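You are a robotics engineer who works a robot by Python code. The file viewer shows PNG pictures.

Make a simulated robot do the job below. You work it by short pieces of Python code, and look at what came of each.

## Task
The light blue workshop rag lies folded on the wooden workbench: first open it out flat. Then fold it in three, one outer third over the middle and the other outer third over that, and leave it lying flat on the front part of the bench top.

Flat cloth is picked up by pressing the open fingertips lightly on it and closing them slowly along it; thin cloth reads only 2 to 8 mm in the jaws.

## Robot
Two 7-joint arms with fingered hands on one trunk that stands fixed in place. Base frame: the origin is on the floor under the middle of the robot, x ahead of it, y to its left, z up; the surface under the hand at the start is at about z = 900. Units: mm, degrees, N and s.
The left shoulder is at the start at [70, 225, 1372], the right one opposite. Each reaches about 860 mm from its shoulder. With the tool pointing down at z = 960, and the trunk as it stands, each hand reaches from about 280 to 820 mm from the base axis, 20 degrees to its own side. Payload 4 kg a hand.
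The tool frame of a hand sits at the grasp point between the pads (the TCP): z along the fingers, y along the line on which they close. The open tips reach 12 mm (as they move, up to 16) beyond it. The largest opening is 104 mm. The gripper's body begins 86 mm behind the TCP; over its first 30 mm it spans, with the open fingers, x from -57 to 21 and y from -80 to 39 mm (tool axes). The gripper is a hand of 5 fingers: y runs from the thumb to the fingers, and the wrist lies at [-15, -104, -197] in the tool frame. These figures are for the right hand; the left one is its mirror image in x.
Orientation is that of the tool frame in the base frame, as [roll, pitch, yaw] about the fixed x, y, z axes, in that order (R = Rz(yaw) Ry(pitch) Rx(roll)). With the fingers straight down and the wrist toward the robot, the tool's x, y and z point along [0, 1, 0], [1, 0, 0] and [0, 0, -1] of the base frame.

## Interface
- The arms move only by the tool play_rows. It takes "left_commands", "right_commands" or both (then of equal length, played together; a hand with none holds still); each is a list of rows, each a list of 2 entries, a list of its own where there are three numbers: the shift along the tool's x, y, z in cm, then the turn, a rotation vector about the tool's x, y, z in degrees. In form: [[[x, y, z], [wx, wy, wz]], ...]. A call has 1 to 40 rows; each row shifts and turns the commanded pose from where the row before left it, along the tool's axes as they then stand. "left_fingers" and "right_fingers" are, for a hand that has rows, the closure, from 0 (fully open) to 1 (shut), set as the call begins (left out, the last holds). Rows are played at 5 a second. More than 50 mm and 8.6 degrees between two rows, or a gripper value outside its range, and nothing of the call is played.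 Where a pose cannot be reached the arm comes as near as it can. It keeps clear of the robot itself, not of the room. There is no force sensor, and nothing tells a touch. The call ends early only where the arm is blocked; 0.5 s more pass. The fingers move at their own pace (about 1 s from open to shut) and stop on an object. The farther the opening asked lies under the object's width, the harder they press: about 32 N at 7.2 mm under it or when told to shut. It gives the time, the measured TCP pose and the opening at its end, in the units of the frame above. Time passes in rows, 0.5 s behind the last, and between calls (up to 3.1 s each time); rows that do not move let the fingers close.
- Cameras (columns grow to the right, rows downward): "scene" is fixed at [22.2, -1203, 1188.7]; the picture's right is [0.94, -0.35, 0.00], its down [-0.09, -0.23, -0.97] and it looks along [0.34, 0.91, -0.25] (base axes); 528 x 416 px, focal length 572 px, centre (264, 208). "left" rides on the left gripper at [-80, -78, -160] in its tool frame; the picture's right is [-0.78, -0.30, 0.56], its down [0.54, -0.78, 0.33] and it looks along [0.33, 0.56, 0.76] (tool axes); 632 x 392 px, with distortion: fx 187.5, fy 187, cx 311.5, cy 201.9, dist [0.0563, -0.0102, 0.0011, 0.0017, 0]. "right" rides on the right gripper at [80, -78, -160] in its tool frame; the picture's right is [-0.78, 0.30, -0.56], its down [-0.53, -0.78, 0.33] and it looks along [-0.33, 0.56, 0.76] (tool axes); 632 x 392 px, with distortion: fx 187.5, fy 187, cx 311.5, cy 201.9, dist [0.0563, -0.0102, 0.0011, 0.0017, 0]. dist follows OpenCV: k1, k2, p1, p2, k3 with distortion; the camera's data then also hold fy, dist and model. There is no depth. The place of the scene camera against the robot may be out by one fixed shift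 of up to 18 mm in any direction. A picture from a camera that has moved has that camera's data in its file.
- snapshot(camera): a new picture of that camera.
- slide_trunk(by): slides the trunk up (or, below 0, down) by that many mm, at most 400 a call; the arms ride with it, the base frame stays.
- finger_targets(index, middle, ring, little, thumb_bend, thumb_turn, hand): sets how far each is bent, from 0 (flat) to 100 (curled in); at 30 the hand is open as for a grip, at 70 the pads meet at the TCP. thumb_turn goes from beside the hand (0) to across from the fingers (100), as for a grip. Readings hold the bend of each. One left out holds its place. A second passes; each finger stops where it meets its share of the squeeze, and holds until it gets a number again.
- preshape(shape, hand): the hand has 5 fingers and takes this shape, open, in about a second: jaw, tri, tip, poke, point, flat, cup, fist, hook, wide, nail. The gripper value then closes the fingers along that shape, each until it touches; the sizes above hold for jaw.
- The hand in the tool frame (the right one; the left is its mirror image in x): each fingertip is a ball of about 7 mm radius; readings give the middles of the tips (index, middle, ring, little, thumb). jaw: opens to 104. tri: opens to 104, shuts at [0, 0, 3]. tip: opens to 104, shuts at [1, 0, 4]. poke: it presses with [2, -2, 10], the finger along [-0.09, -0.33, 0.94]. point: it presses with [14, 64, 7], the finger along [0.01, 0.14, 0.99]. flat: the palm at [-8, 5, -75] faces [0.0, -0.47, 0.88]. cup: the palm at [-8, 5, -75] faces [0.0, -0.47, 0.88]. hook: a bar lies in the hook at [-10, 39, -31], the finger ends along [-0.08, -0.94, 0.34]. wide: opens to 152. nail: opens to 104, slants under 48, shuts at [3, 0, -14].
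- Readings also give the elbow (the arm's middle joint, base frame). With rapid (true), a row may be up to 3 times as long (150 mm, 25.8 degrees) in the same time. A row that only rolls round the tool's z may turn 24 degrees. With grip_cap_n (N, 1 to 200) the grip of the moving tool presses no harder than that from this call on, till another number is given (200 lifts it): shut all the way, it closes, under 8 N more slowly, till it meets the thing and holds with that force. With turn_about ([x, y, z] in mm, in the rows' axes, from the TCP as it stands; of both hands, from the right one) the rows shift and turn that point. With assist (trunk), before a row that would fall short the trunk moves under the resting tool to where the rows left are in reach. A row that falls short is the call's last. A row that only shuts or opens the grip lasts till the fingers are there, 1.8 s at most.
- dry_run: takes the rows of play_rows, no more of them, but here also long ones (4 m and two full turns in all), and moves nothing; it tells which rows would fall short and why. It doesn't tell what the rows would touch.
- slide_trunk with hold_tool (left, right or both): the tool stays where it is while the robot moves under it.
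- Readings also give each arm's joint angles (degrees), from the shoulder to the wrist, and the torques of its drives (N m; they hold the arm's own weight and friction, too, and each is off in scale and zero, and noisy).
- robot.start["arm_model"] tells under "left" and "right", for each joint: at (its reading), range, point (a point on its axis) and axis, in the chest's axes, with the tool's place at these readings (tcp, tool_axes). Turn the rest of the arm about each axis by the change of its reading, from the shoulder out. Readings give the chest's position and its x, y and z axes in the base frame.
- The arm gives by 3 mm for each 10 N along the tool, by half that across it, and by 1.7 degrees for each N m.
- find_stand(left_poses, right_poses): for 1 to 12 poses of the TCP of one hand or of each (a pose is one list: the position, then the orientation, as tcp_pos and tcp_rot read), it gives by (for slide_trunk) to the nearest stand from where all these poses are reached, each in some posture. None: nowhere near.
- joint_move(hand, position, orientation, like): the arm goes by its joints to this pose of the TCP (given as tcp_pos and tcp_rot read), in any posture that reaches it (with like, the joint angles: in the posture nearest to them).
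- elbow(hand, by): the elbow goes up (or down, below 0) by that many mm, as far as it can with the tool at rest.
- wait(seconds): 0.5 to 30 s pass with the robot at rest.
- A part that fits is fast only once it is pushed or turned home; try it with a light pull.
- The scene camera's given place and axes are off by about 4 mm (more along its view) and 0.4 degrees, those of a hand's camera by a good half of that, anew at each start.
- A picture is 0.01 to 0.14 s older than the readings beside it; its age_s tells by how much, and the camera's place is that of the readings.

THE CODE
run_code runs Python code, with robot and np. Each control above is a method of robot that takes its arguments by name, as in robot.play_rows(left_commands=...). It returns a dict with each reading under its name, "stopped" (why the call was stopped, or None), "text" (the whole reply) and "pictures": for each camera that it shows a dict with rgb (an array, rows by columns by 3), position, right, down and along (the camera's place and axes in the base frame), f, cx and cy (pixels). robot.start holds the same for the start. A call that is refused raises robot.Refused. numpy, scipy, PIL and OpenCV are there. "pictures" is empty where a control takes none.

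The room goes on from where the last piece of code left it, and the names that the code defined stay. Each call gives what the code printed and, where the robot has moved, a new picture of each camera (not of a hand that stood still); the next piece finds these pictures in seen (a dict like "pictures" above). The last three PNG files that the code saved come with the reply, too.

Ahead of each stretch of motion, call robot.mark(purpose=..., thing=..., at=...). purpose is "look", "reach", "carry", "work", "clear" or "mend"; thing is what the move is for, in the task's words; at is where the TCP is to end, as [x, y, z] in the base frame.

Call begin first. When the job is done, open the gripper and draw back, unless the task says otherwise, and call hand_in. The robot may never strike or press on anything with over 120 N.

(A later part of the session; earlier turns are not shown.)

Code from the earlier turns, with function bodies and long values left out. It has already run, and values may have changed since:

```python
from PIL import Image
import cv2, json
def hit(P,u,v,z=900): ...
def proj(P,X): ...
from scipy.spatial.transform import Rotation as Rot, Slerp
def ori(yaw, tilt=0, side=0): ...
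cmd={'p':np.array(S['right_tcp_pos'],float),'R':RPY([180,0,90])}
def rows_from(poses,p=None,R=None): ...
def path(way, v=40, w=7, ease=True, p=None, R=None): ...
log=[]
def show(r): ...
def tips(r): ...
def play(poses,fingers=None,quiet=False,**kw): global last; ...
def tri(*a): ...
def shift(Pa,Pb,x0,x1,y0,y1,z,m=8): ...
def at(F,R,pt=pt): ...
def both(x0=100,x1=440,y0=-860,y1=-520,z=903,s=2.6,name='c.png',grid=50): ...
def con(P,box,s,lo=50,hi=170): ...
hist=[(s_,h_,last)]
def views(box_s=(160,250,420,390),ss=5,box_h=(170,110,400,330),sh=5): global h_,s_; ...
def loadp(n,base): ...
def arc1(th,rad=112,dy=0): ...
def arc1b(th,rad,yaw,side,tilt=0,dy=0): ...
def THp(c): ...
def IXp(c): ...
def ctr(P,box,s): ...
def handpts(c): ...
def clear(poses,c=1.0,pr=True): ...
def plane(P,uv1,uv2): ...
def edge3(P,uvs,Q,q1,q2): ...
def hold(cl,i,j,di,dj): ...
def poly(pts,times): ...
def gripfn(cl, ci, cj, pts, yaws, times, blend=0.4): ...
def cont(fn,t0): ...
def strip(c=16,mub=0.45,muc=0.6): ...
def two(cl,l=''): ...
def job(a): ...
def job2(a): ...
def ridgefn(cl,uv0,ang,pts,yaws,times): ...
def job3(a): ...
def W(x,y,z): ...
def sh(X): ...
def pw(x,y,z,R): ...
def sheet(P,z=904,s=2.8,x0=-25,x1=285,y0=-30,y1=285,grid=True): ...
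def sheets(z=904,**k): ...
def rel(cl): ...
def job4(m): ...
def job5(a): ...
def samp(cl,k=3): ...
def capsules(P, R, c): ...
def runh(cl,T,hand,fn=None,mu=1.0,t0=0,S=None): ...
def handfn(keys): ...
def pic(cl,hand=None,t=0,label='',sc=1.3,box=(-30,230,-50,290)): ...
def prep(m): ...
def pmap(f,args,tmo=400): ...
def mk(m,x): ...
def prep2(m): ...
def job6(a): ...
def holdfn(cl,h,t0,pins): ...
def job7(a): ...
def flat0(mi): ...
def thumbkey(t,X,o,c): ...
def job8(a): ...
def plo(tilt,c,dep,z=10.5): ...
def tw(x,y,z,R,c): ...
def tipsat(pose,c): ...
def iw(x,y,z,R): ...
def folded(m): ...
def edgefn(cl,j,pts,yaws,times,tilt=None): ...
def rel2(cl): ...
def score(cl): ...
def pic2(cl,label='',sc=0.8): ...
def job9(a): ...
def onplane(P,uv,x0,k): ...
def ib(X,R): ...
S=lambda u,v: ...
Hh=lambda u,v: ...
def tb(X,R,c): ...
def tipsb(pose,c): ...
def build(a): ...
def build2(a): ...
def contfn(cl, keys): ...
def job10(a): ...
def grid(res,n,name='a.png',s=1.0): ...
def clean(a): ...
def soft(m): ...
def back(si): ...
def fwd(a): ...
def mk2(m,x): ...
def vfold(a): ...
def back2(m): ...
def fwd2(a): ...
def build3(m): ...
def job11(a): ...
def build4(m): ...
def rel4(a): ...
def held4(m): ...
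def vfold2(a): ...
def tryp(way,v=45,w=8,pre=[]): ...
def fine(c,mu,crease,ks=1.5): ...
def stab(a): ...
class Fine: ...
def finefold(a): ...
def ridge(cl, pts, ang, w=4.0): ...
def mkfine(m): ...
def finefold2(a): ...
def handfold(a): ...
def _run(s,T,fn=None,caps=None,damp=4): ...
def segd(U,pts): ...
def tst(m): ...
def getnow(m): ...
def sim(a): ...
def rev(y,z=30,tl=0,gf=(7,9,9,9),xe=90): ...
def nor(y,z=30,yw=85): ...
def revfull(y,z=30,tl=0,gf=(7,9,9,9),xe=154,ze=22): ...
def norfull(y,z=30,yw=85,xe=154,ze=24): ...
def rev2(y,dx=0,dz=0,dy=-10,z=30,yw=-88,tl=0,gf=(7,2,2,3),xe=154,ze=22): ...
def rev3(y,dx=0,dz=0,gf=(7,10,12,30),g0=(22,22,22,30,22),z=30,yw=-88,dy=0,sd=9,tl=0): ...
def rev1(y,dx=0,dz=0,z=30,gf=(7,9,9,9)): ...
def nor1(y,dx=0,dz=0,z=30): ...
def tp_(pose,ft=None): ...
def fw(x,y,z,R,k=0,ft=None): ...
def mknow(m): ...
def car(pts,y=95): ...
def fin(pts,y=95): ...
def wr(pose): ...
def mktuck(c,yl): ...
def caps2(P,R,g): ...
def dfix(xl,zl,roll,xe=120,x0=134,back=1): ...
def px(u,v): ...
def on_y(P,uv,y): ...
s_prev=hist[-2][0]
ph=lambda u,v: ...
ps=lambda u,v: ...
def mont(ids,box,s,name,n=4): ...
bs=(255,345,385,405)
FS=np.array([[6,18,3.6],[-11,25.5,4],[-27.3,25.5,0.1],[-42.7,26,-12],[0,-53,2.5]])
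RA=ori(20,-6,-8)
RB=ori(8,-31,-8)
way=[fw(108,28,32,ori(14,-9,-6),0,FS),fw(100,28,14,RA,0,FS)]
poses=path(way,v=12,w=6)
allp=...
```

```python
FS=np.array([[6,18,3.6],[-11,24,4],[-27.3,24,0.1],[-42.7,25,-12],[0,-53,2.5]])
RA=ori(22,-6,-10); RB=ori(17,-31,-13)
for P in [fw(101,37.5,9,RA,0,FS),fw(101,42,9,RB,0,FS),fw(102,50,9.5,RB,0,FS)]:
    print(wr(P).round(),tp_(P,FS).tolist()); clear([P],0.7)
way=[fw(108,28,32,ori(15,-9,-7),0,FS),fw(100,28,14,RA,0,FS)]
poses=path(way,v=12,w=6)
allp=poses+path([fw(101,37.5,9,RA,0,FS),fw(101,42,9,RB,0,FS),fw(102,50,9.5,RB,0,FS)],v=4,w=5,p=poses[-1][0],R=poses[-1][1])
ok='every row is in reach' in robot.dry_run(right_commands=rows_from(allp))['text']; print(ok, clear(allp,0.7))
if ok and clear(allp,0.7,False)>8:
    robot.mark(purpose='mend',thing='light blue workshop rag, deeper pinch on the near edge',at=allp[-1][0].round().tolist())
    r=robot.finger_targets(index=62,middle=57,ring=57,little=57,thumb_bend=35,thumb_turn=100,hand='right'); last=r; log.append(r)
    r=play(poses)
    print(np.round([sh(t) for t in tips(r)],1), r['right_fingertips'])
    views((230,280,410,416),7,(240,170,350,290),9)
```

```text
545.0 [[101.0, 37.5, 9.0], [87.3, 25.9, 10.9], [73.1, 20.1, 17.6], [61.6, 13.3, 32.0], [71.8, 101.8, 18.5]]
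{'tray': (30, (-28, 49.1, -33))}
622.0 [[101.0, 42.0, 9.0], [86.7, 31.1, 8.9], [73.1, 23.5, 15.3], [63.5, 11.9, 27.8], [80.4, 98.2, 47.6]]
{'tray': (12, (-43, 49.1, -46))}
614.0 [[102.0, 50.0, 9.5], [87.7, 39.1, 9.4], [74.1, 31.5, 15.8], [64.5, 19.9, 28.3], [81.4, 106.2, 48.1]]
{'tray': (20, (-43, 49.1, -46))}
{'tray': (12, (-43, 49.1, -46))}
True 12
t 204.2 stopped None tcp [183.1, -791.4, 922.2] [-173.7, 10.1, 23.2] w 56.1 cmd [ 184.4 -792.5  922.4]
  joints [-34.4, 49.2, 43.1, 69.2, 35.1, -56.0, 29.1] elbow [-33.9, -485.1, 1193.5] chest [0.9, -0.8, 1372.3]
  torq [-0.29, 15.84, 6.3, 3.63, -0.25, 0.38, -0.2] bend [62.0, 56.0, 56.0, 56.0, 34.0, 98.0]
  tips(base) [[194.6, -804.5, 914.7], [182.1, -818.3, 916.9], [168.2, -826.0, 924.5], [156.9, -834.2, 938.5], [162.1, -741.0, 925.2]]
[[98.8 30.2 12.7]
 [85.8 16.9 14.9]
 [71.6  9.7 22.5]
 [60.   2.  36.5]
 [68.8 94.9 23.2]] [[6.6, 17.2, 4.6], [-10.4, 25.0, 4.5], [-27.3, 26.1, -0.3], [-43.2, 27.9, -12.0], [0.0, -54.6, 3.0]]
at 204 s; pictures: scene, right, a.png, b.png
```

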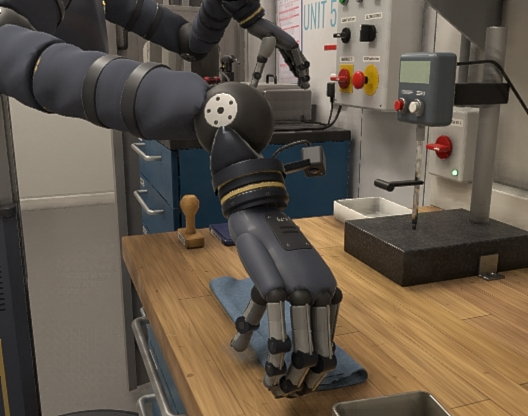

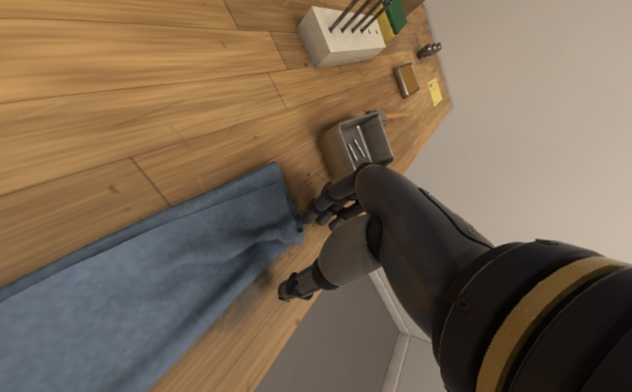

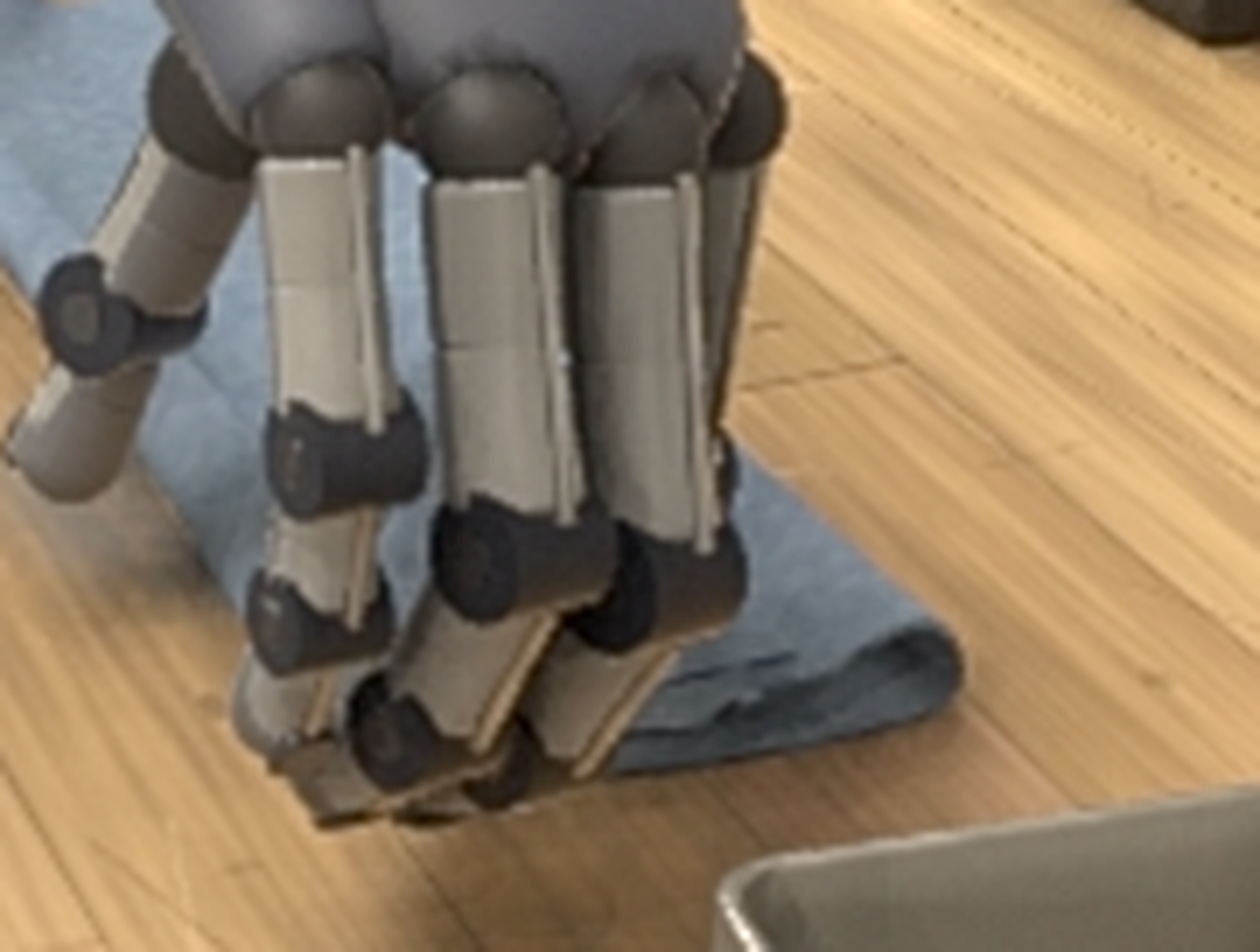

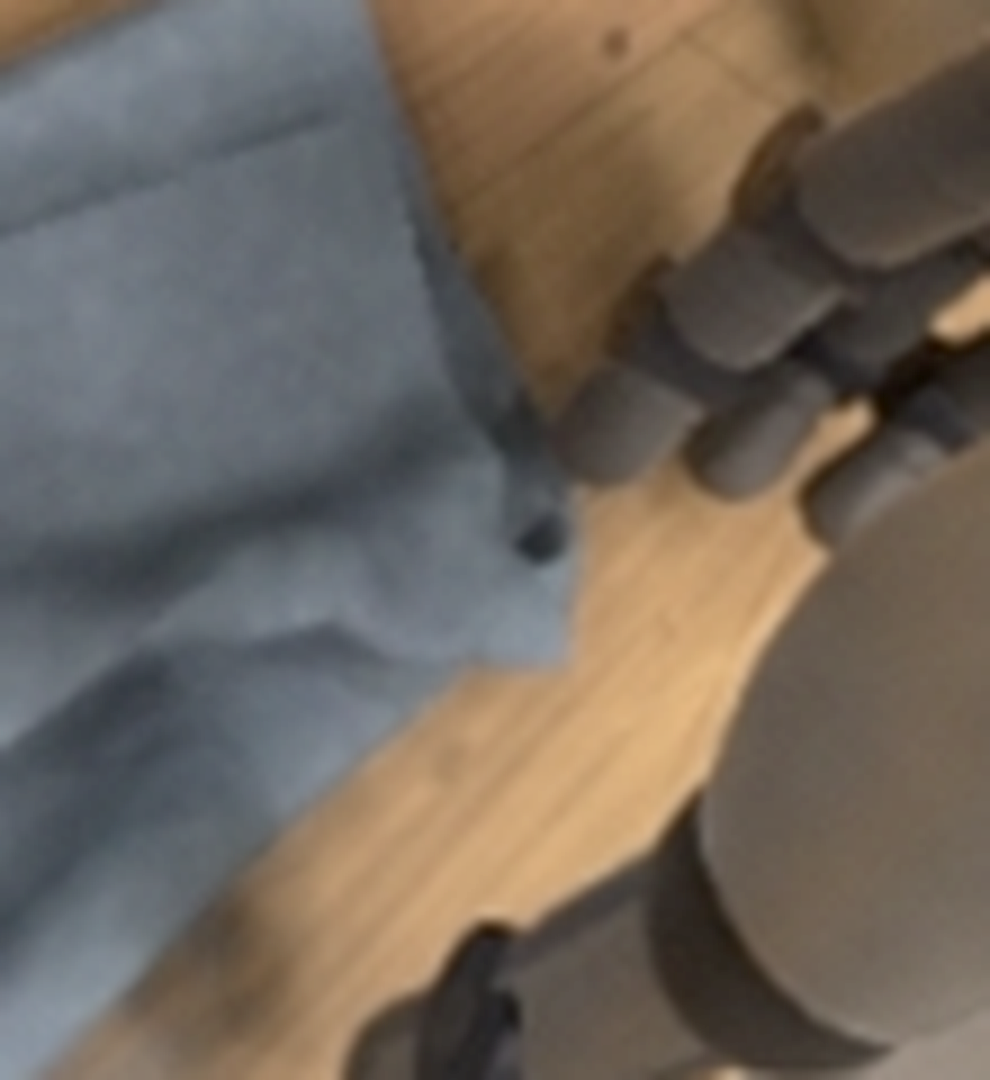

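```python
s97=hist[97][0]
bh=(280,195,325,250)
Image.fromarray(con(h_,bh,18,50,135)).save('a.png')
ph=lambda u,v:(240+u/9-.5,170+v/9-.5); ps=lambda u,v:(255+u/10-.5,345+(v-600)/10-.5)
for k,(a,b) in {'top r':((497,462),(430,880)),'top r2':((500,490),(395,880)),'dip':((505,530),(320,898)),'m':((530,562),(280,895)),'apex':((568,655),(150,925)),'wall bot':((450,385),(520,952)),'C':((345,115),(886,885))}.items():
    X,e=tri((h_,ph(*a)),(s97,ps(*b))); print(k,sh(X),e)
print('index seen',sh(tri((h_,ph(612,432)),(h_,ph(612,432.01)))[0]) if False else '', proj(h_,tips(last)[0])[0], ph(612,432))
```

```text
top r [107.7  45.1  12. ] [0.6, 0.6]
top r2 [105.   46.6  11.8] [0.5, 0.5]
dip [99.5 48.3 10.1] [1.5, 1.5]
m [95.4 48.5 11.3] [1.3, 1.3]
apex [83.5 50.2 10. ] [1.1, 1.1]
wall bot [115.5  40.9   5.3] [1.2, 1.2]
C [148.3  34.5   8.1] [0.5, 0.5]
index seen  [308.44570623 219.44712141] (307.5, 217.5)
at 204 s; pictures: a.png
```

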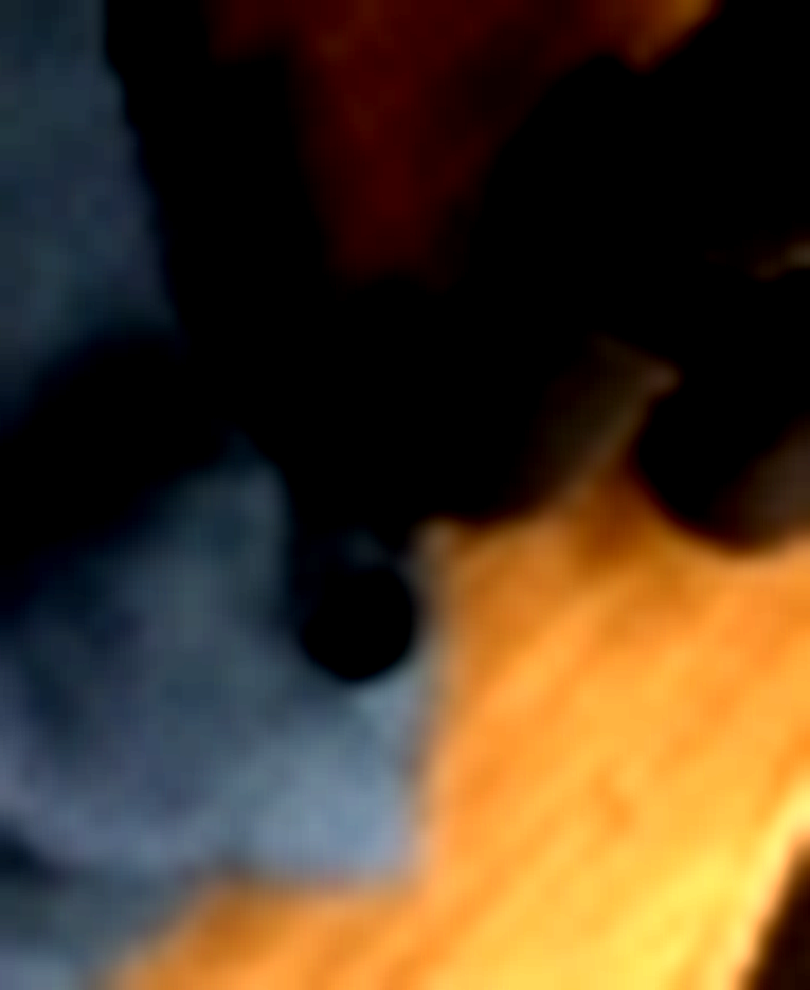

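```python
p1=path([fw(102,34,10.2,RA,0,FS),fw(102.5,40,9.4,RA,0,FS)],v=4,w=5,ease=False)
p2=path([fw(102.5,44,9.4,RB,0,FS)],v=4,w=5,ease=False,p=p1[-1][0],R=p1[-1][1])
# keep the index tip on its line while the hand rolls
sl=Slerp([0,1],Rot.concatenate([RA,RB]))
p2=[fw(102.5,40+4*t,9.4,sl(t),0,FS) for t in (0.1,0.25,0.42,0.6,0.78,0.92,1.0)]
p3=[fw(103,47,9.5,RB,0,FS),fw(103.5,50,9.7,RB,0,FS)]
poses=p1+p2+p3
ok='every row is in reach' in robot.dry_run(right_commands=rows_from(poses))['text']; print(ok,len(poses),max(wr(p) for p in poses), clear(poses,0.7))
if ok:
    r=play(poses)
    print(np.round([sh(t) for t in tips(r)],1), r['right_fingertips'])
    views((230,280,410,416),7,(240,170,350,290),9)
```

```text
{'tray': (14, (-43, 49.1, -46))}
True 13 619.9795307114705 14
t 207.2 stopped None tcp [189.7, -773.9, 925.8] [-148.4, 11.4, 23.8] w 56.1 cmd [ 189.9 -773.7  925.1]
  joints [-10.0, 61.8, 25.0, 41.1, 49.0, -75.0, 14.2] elbow [60.3, -518.8, 1223.7] chest [0.7, -0.8, 1372.3]
  torq [3.01, 19.5, 3.86, 2.99, -0.21, -0.03, -0.15] bend [62.0, 56.0, 56.0, 56.0, 34.0, 98.0]
  tips(base) [[198.2, -783.5, 911.8], [184.6, -798.2, 911.5], [171.8, -806.3, 918.0], [162.3, -818.8, 930.0], [175.0, -727.8, 951.3]]
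[[103.3  51.1   9.8]
 [ 89.1  37.    9.5]
 [ 76.   29.4  16. ]
 [ 66.   17.1  28. ]
 [ 82.2 107.6  49.3]] [[6.6, 17.2, 4.6], [-11.3, 26.0, 3.8], [-27.3, 26.1, -0.3], [-43.2, 27.9, -12.0], [0.0, -54.6, 3.0]]
at 207 s; pictures: scene, right, a.png, b.png
```

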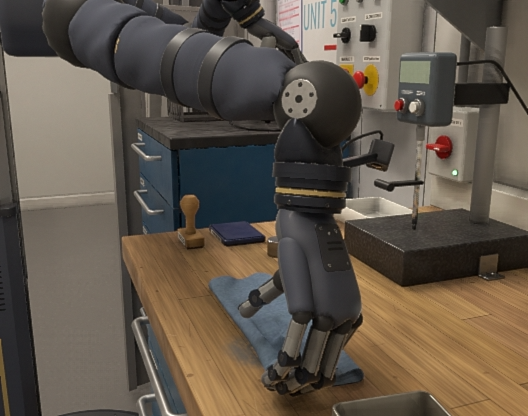

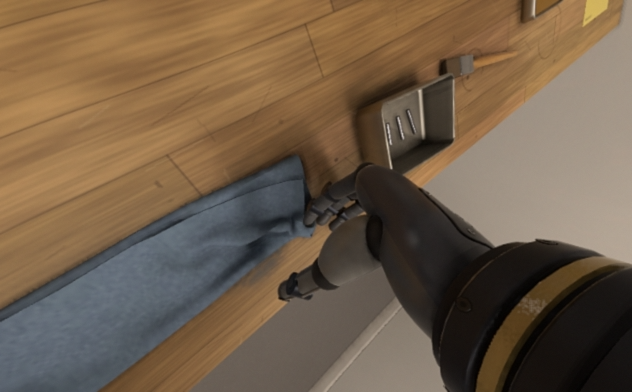

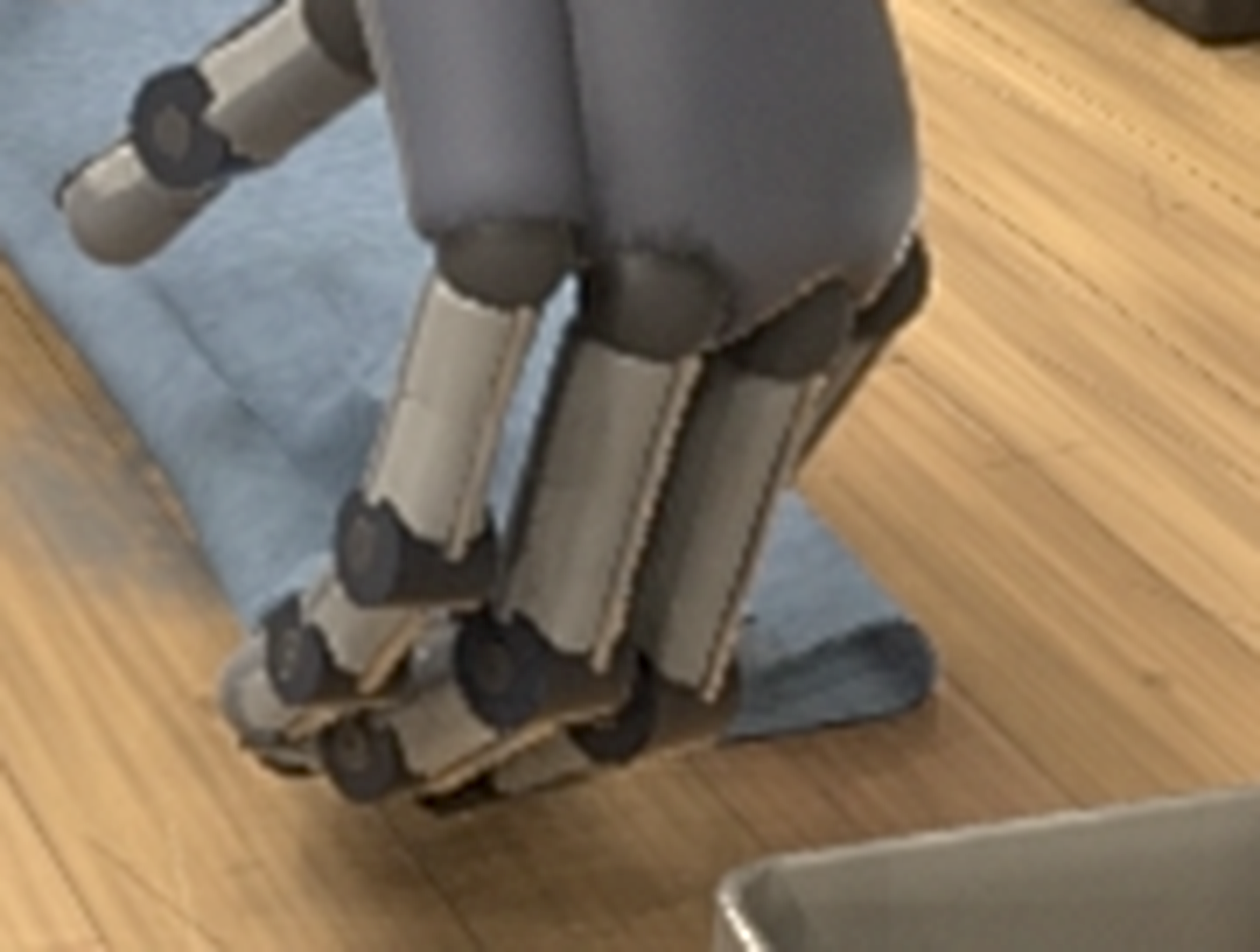

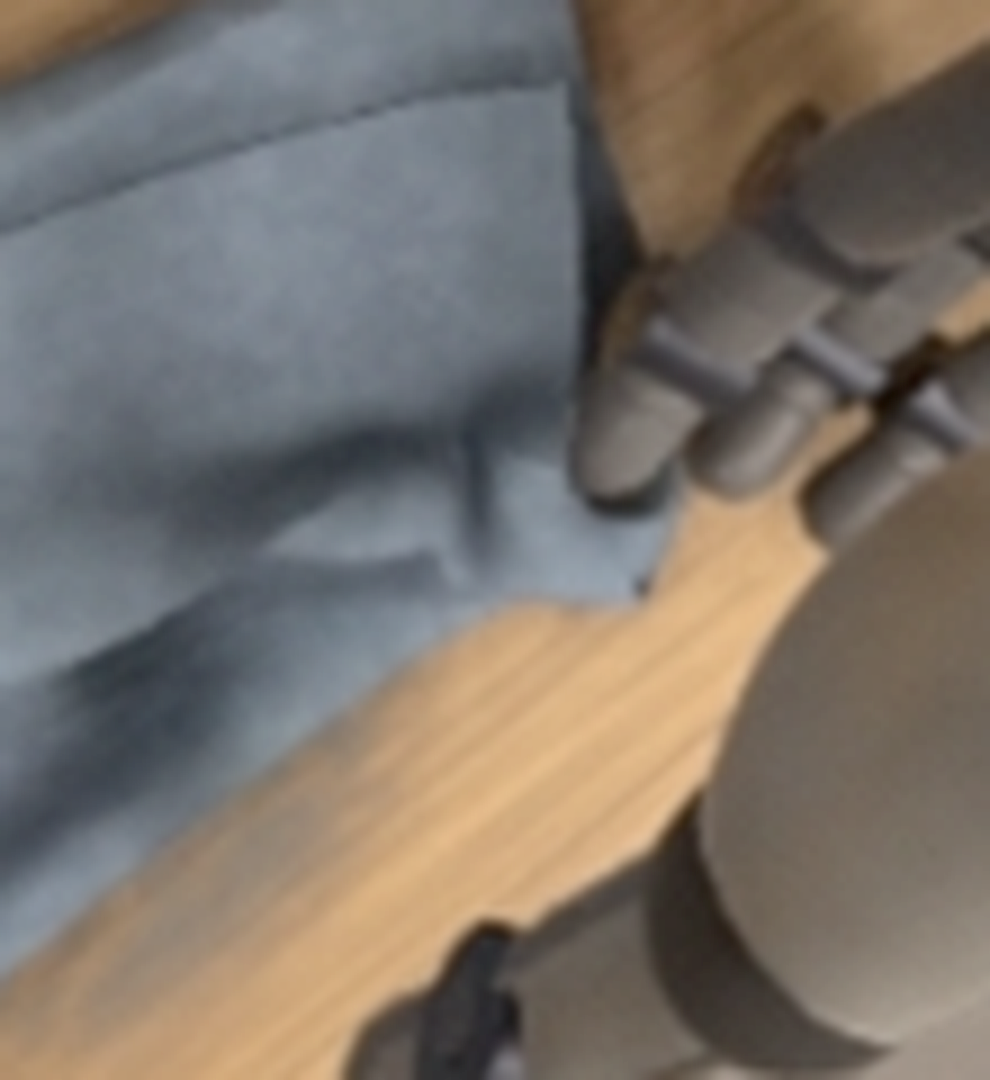

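```python
Image.fromarray(con(h_,(275,150,335,250),11,25,140)).save('a.png')
Image.fromarray(con(s_,(300,345,375,395),14,20,150)).save('b.png')
X,e=tri((h_,(240+565/9-.5,170+85/9-.5)),(s_,(230+748/7-.5,280+620/7-.5))); print('C',sh(X),e)
print(sh(h_['position']))
sheets(914)
```

```text
C [143.1  37.3  12.4] [0.8, 0.8]
[205.3  89.9 180.3]
at 207 s; pictures: a.png, b.png, c.png
```

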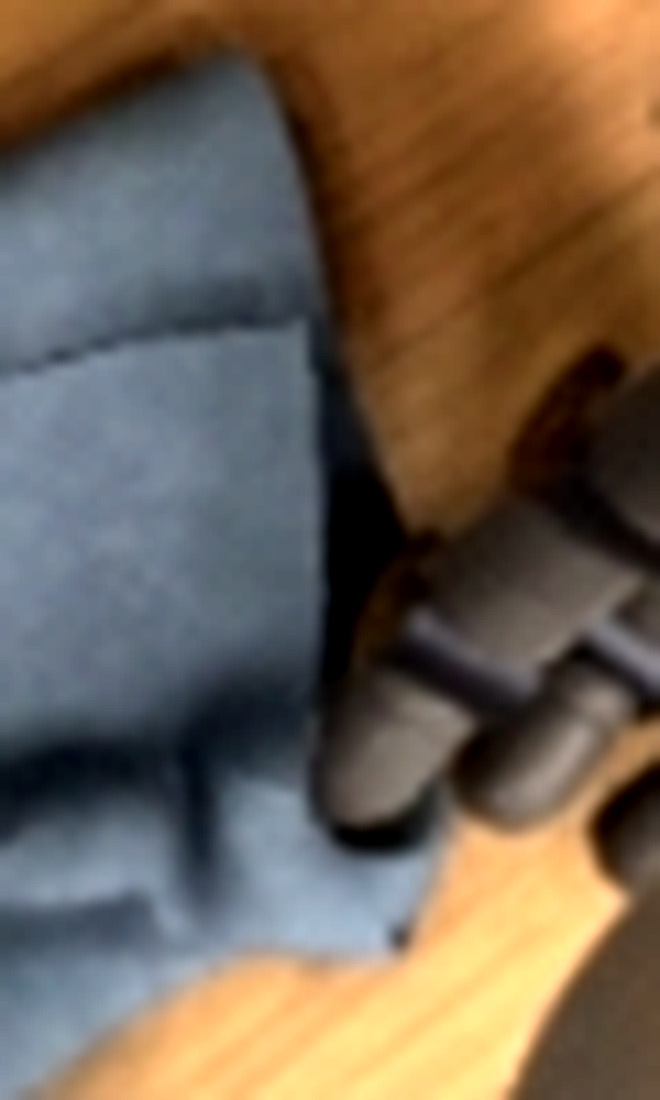

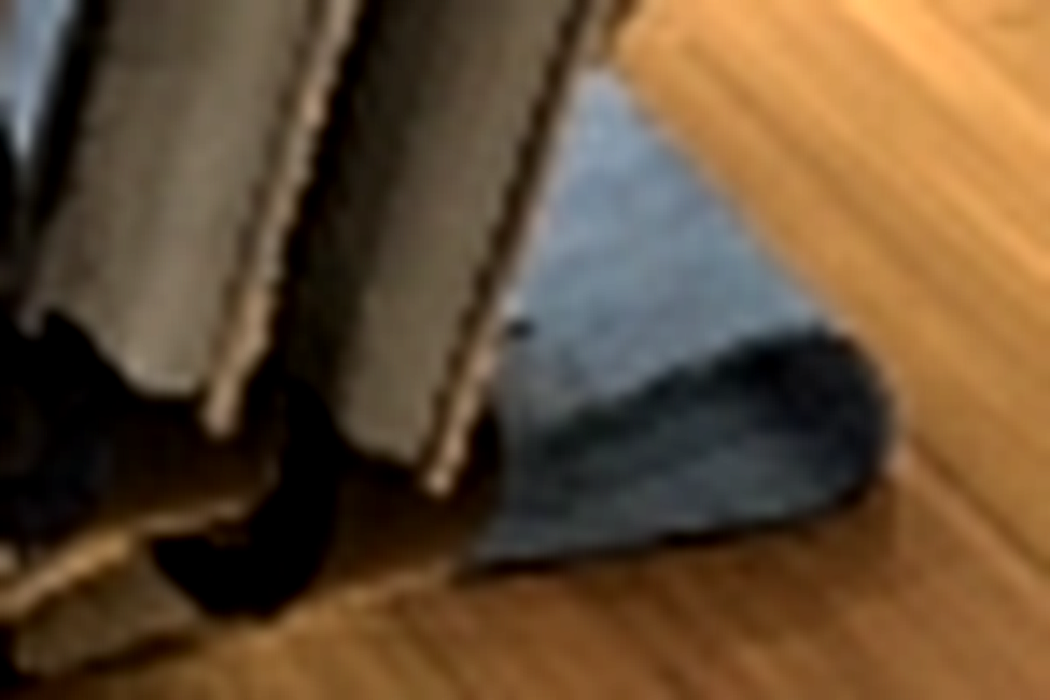

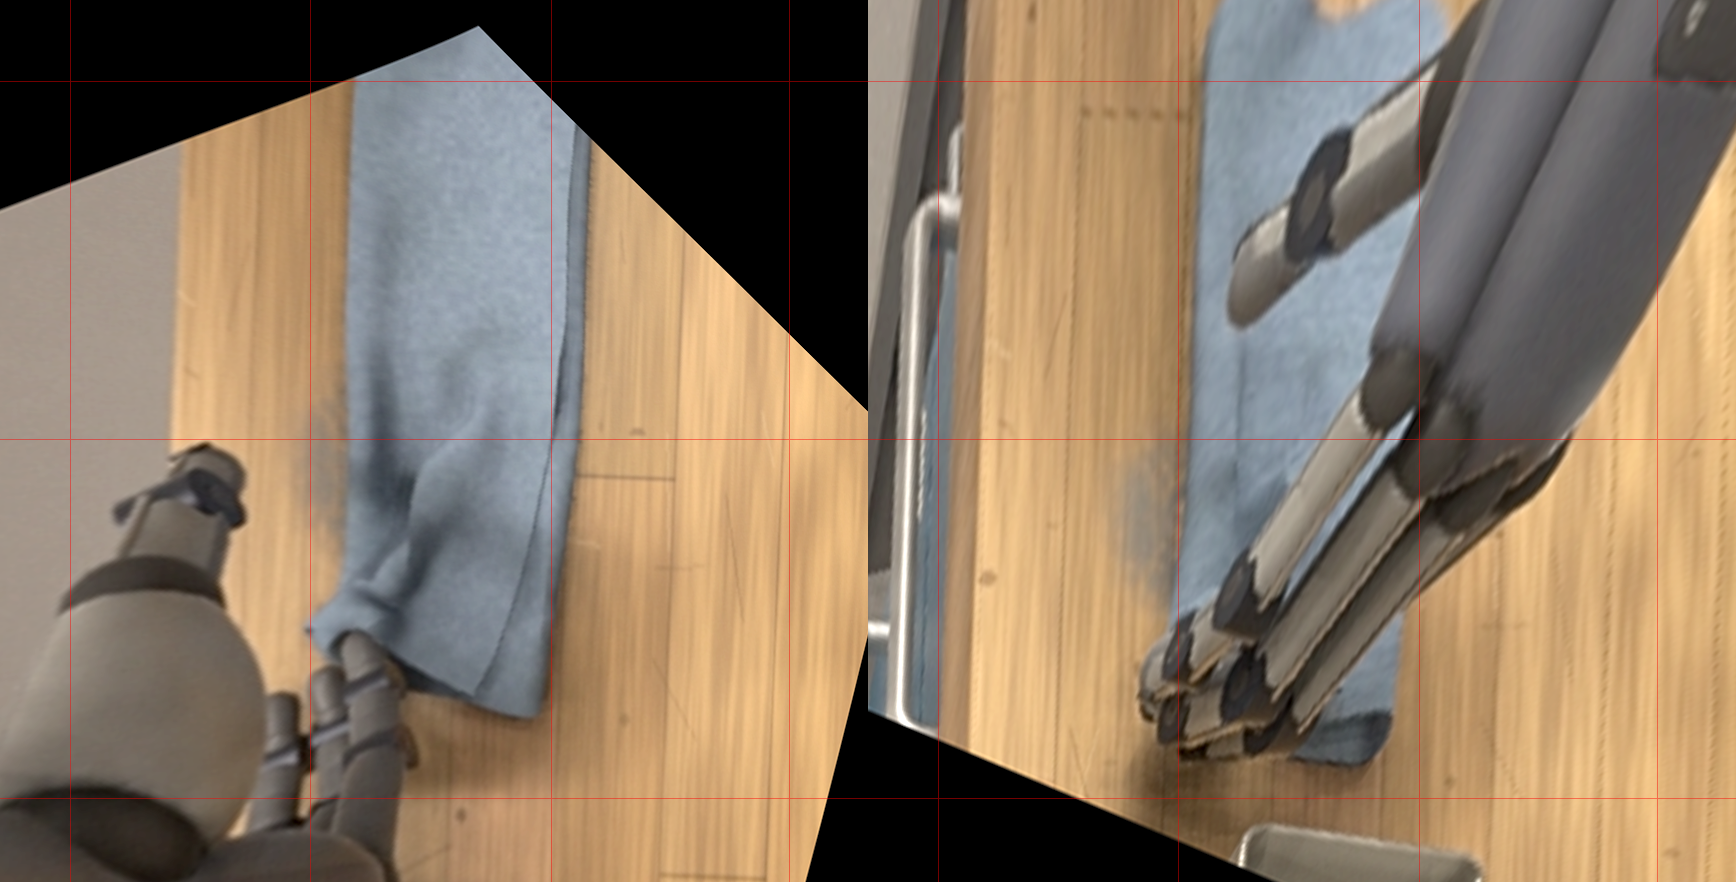

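```python
r=robot.finger_targets(index=75,middle=57,ring=57,little=57,thumb_bend=56,thumb_turn=100,hand='right'); last=r; log.append(r); show(r)
print(np.round([sh(t) for t in tips(r)],1), r['right_fingertips'])
views((230,280,410,416),7,(240,170,350,290),9)
```

```text
t 208.4 stopped None tcp [190.0, -773.9, 925.6] [-148.3, 11.3, 23.7] w 14.4 cmd [ 189.9 -773.7  925.1]
  joints [-9.9, 61.8, 24.9, 41.0, 49.0, -75.0, 14.2] elbow [60.3, -518.8, 1223.7] chest [0.9, -0.9, 1372.3]
  torq [2.33, 20.09, 3.98, 2.91, -0.18, 0.05, -0.18] bend [73.0, 56.0, 56.0, 56.0, 57.0, 100.0]
  tips(base) [[195.8, -774.0, 924.5], [184.9, -798.1, 911.2], [172.1, -806.2, 917.8], [162.5, -818.8, 929.7], [181.9, -750.5, 936.5]]
[[101.2  60.6  22.5]
 [ 89.4  37.    9.2]
 [ 76.2  29.4  15.8]
 [ 66.2  17.2  27.7]
 [ 88.2  84.6  34.5]] [[5.4, 2.1, -1.3], [-11.3, 26.0, 3.8], [-27.3, 26.1, -0.3], [-43.2, 27.9, -12.0], [-0.2, -26.8, 3.5]]
at 208 s; pictures: scene, right, a.png, b.png
```

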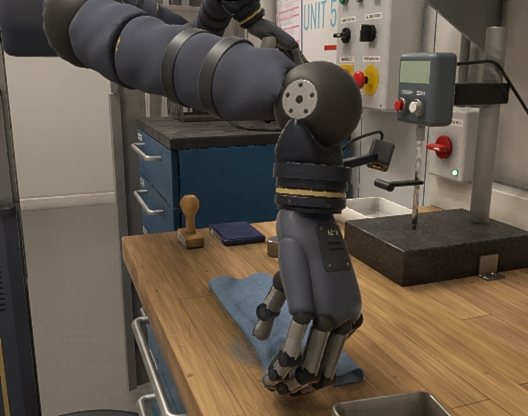

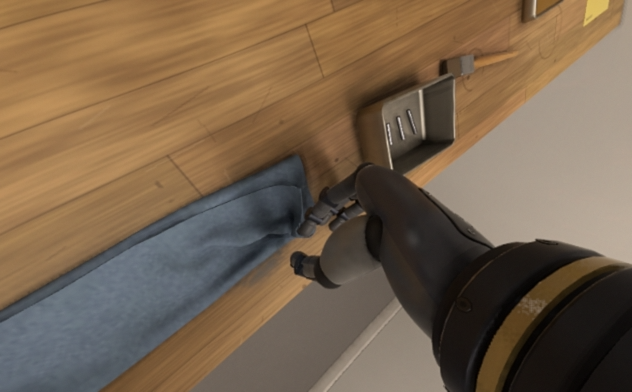

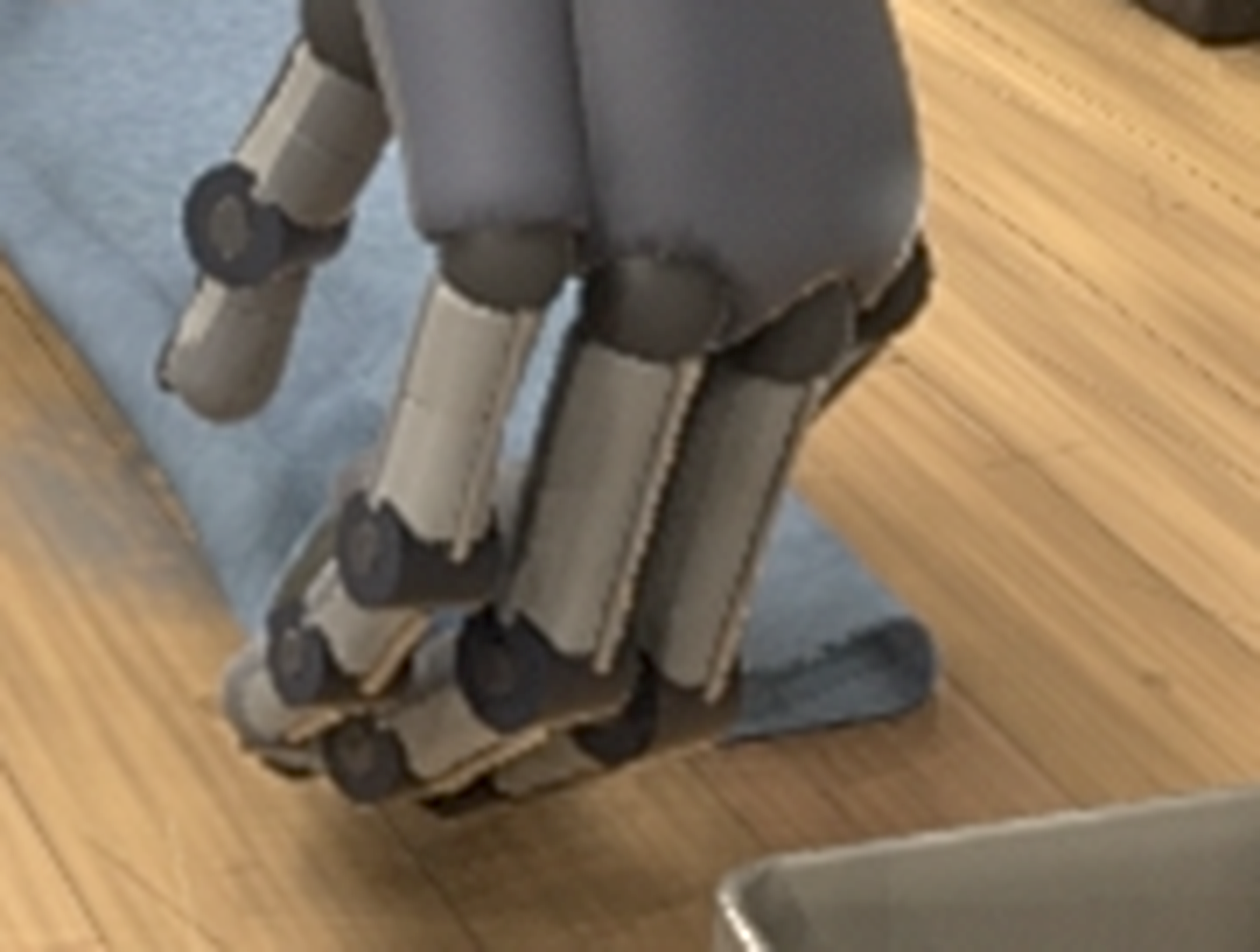

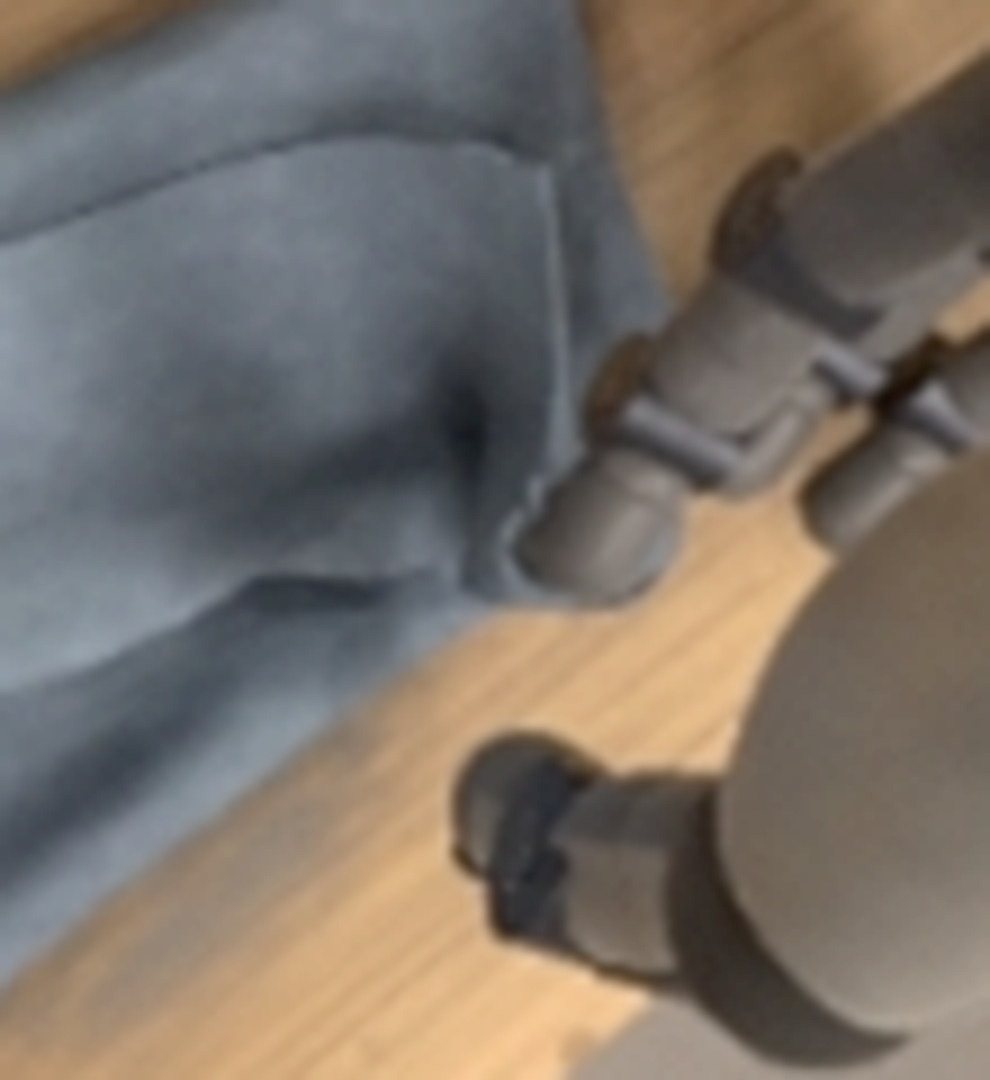

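```python
r=robot.finger_targets(index=69,middle=57,ring=57,little=57,thumb_bend=52,thumb_turn=100,hand='right'); last=r; log.append(r)
FI=np.array(r['right_fingertips']); print(FI, np.round([sh(t) for t in tips(r)],1))
views((230,280,410,416),7,(240,170,350,290),9)
```

```text
[[  6.4   3.1   1.2]
 [-11.3  26.    3.8]
 [-27.3  26.1  -0.3]
 [-43.2  27.9 -12. ]
 [  0.3 -31.    2.5]] [[101.5  61.2  19.7]
 [ 89.4  37.    9.2]
 [ 76.2  29.4  15.8]
 [ 66.2  17.2  27.7]
 [ 88.1  87.9  37.4]]
at 210 s; pictures: scene, right, a.png, b.png
```

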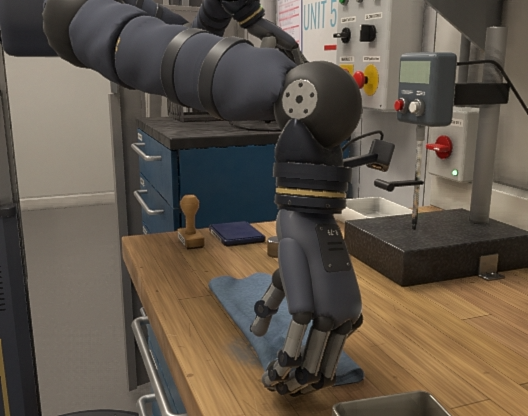

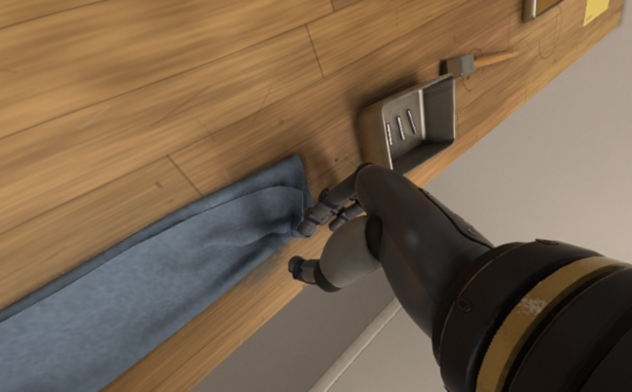

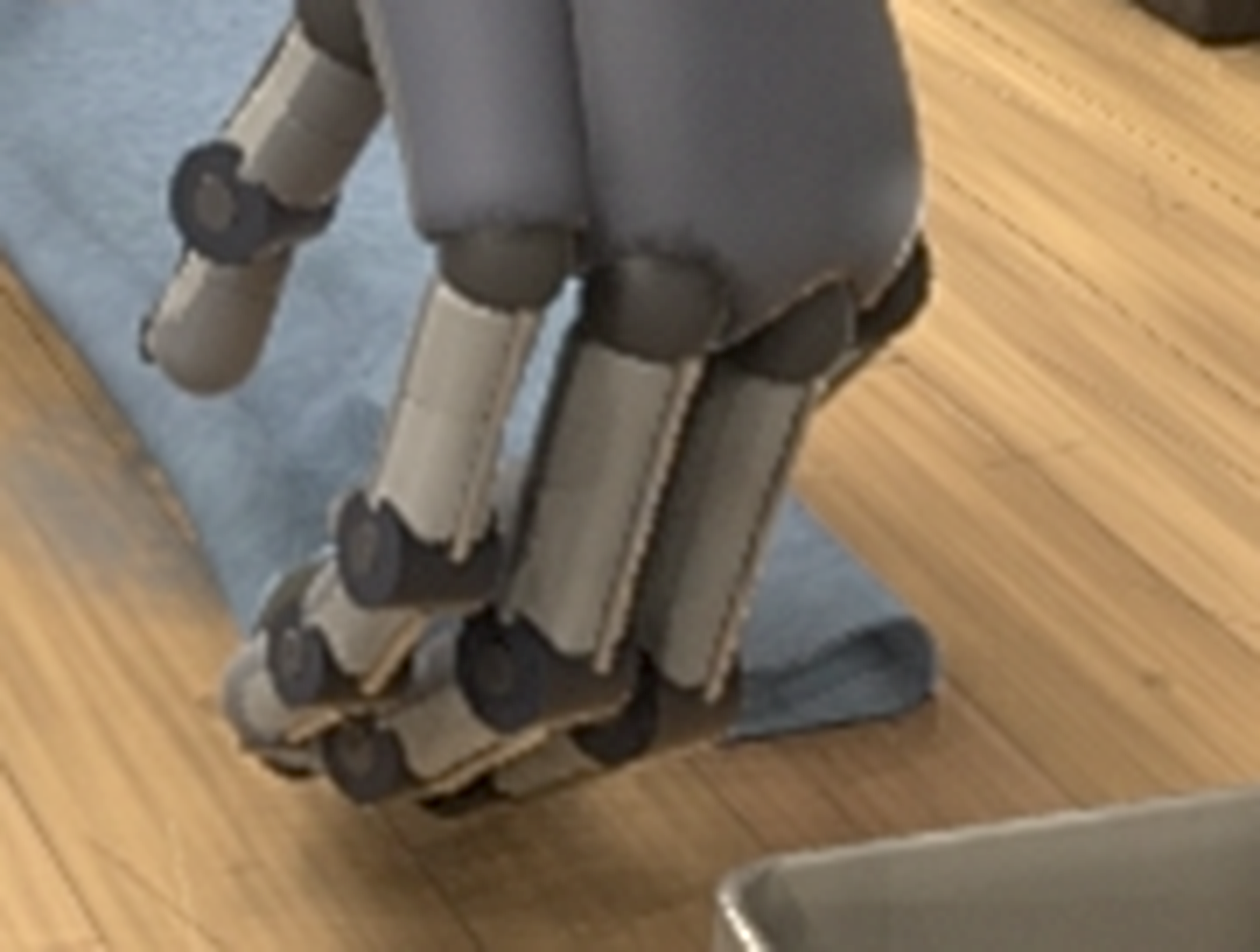

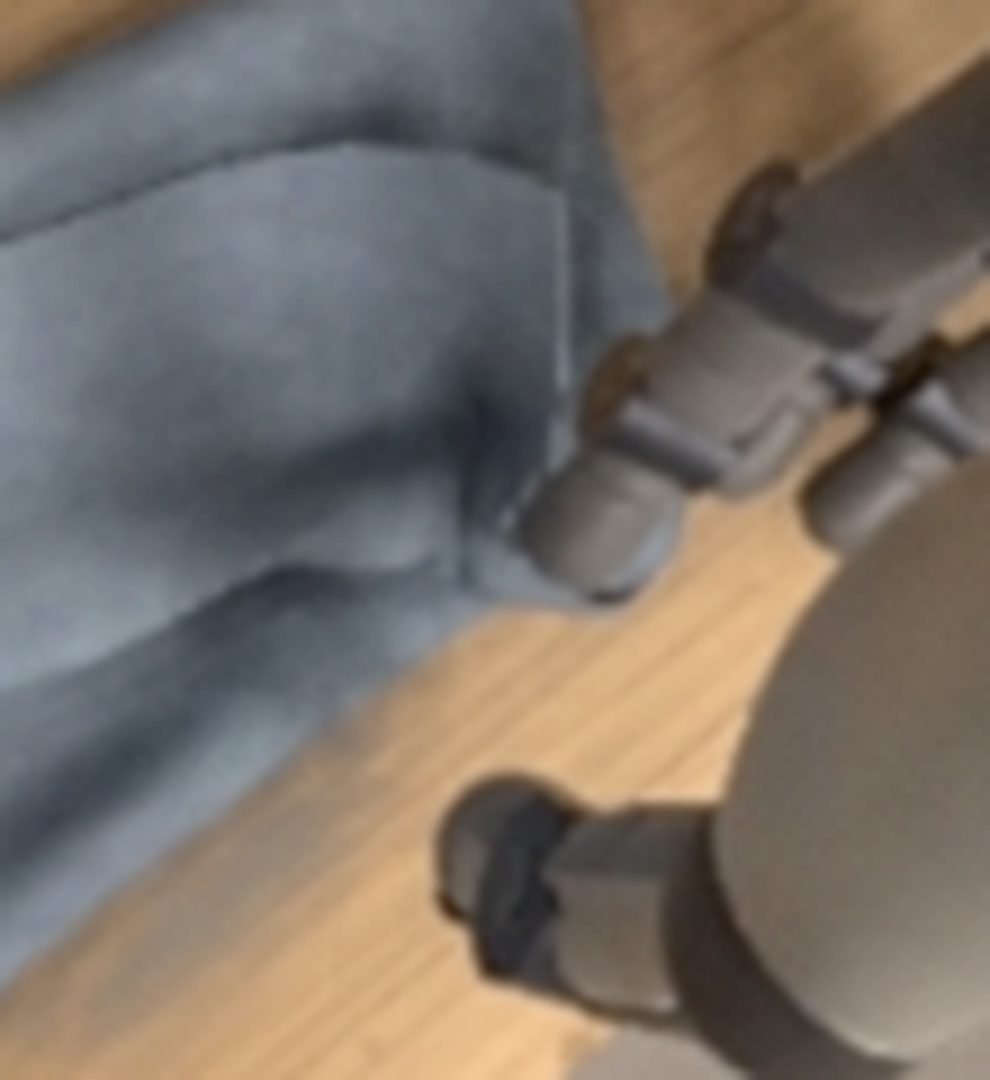

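```python
ph=lambda u,v:(240+u/9-.5,170+v/9-.5)
for k,uv in {'C':(562,195),'mid':(565,350),'near':(555,460),'tip':(508,530),'foot':(465,520),'foot2':(470,400),'ball':(585,530)}.items():
    print(k,[sh(hit(h_,*ph(*uv),902+z)).tolist() for z in (8,14,20,26)])
for side in (-13,-20,-26):
  for tilt in (-8,-14):
    R=ori(8,tilt,side); P=fw(108,62,12,R,0,FI); print(side,tilt,wr(P).round(),tp_(P,FI).tolist(),clear([P],0.7,False))
```

```text
C [[131.9, 42.4, 8.0], [134.5, 44.0, 14.0], [137.0, 45.7, 20.0], [139.6, 47.3, 26.0]]
mid [[115.8, 51.6, 8.0], [118.9, 53.0, 14.0], [122.1, 54.3, 20.0], [125.2, 55.6, 26.0]]
near [[104.9, 59.7, 8.0], [108.4, 60.8, 14.0], [112.0, 61.8, 20.0], [115.5, 62.9, 26.0]]
tip [[101.4, 69.0, 8.0], [105.0, 69.7, 14.0], [108.7, 70.4, 20.0], [112.3, 71.1, 26.0]]
foot [[106.1, 72.4, 8.0], [109.6, 73.0, 14.0], [113.0, 73.6, 20.0], [116.5, 74.2, 26.0]]
foot2 [[118.2, 64.2, 8.0], [121.2, 65.1, 14.0], [124.3, 66.0, 20.0], [127.3, 66.9, 26.0]]
ball [[94.6, 61.3, 8.0], [98.5, 62.3, 14.0], [102.4, 63.3, 20.0], [106.2, 64.3, 26.0]]
-13 -8 548.0 [[108.0, 62.0, 12.0], [92.6, 37.4, 10.2], [78.1, 34.8, 17.8], [65.7, 29.7, 32.3], [98.4, 95.0, 16.9]] 43
-13 -14 564.0 [[108.0, 62.0, 12.0], [92.5, 37.7, 7.9], [78.1, 34.3, 15.2], [65.9, 27.7, 29.3], [98.5, 94.3, 20.4]] 37
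-20 -8 553.0 [[108.0, 62.0, 12.0], [92.9, 37.2, 12.4], [79.5, 34.4, 21.6], [69.0, 29.2, 37.6], [98.5, 94.9, 17.6]] 44
-20 -14 569.0 [[108.0, 62.0, 12.0], [92.9, 37.3, 10.0], [79.6, 33.5, 19.0], [69.3, 26.7, 34.5], [98.5, 94.1, 21.1]] 39
-26 -8 559.0 [[108.0, 62.0, 12.0], [93.4, 37.0, 14.2], [81.0, 34.1, 24.8], [72.4, 29.0, 41.8], [98.6, 94.8, 18.2]] 45
-26 -14 574.0 [[108.0, 62.0, 12.0], [93.4, 36.9, 11.7], [81.2, 32.9, 22.1], [72.7, 26.1, 38.6], [98.7, 93.9, 21.7]] 40
at 210 s; pictures: none, as the robot has not moved
```

```python
RC=ori(8,-14,-20)
sl=Slerp([0,1],Rot.concatenate([cmd['R'],RC]))
t0=sh(cmd['p']+cmd['R'].apply(FI[0])); t1=np.array([108,60.5,11.3])
poses=[]
for t in (0.08,0.24,0.42,0.6,0.78,0.92,1.0):
    q=t0+(t1-t0)*t
    poses.append(fw(*q,sl(t),0,FI))
for p in poses: print(tp_(p,FI)[[0,1,4]].tolist())
ok='every row is in reach' in robot.dry_run(right_commands=rows_from(poses))['text']; print(ok, clear(poses,0.7))
if ok and min(tp_(p,FI)[1,2] for p in poses)>7.5:
    r=play(poses)
    print(np.round([sh(t) for t in tips(r)],1), r['right_fingertips'])
    views((230,280,410,416),7,(240,170,350,290),9)
```

```text
[[101.9, 61.4, 18.7], [89.6, 37.0, 8.8], [88.8, 88.6, 35.7]]
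[[103.0, 61.3, 17.4], [90.2, 36.6, 8.8], [90.5, 89.5, 33.2]]
[[104.2, 61.1, 15.9], [90.8, 36.3, 8.9], [92.4, 90.4, 30.2]]
[[105.4, 60.9, 14.5], [91.4, 36.0, 9.0], [94.3, 91.2, 27.2]]
[[106.5, 60.7, 13.1], [92.1, 35.8, 9.1], [96.2, 91.9, 24.2]]
[[107.5, 60.6, 11.9], [92.6, 35.8, 9.2], [97.7, 92.3, 21.8]]
[[108.0, 60.5, 11.3], [92.9, 35.8, 9.3], [98.5, 92.6, 20.4]]
{'tray': (21, (-43, 49.1, -46))}
True 21
t 211.6 stopped None tcp [197.2, -772.4, 917.3] [-165.1, 19.7, 13.4] w 24.6 cmd [ 196.7 -772.5  917.3]
  joints [-23.1, 58.1, 25.5, 61.6, 34.1, -71.5, 43.0] elbow [22.8, -510.6, 1211.4] chest [-0.2, -1.1, 1373.0]
  torq [1.35, 17.22, 5.74, 2.65, -0.5, 0.11, -0.16] bend [69.0, 56.0, 56.0, 56.0, 55.0, 100.0]
  tips(base) [[202.8, -778.4, 909.9], [189.1, -799.2, 911.4], [176.0, -803.5, 920.5], [166.0, -810.7, 936.0], [192.2, -742.1, 922.4]]
[[108.   56.    7.9]
 [ 93.5  35.8   9.4]
 [ 80.2  32.   18.5]
 [ 70.1  25.1  34. ]
 [ 98.8  92.6  20.4]] [[6.3, 8.3, 3.6], [-11.3, 26.0, 3.8], [-27.3, 26.1, -0.3], [-43.2, 27.9, -12.0], [0.3, -31.0, 2.5]]
at 212 s; pictures: scene, right, a.png, b.png
```

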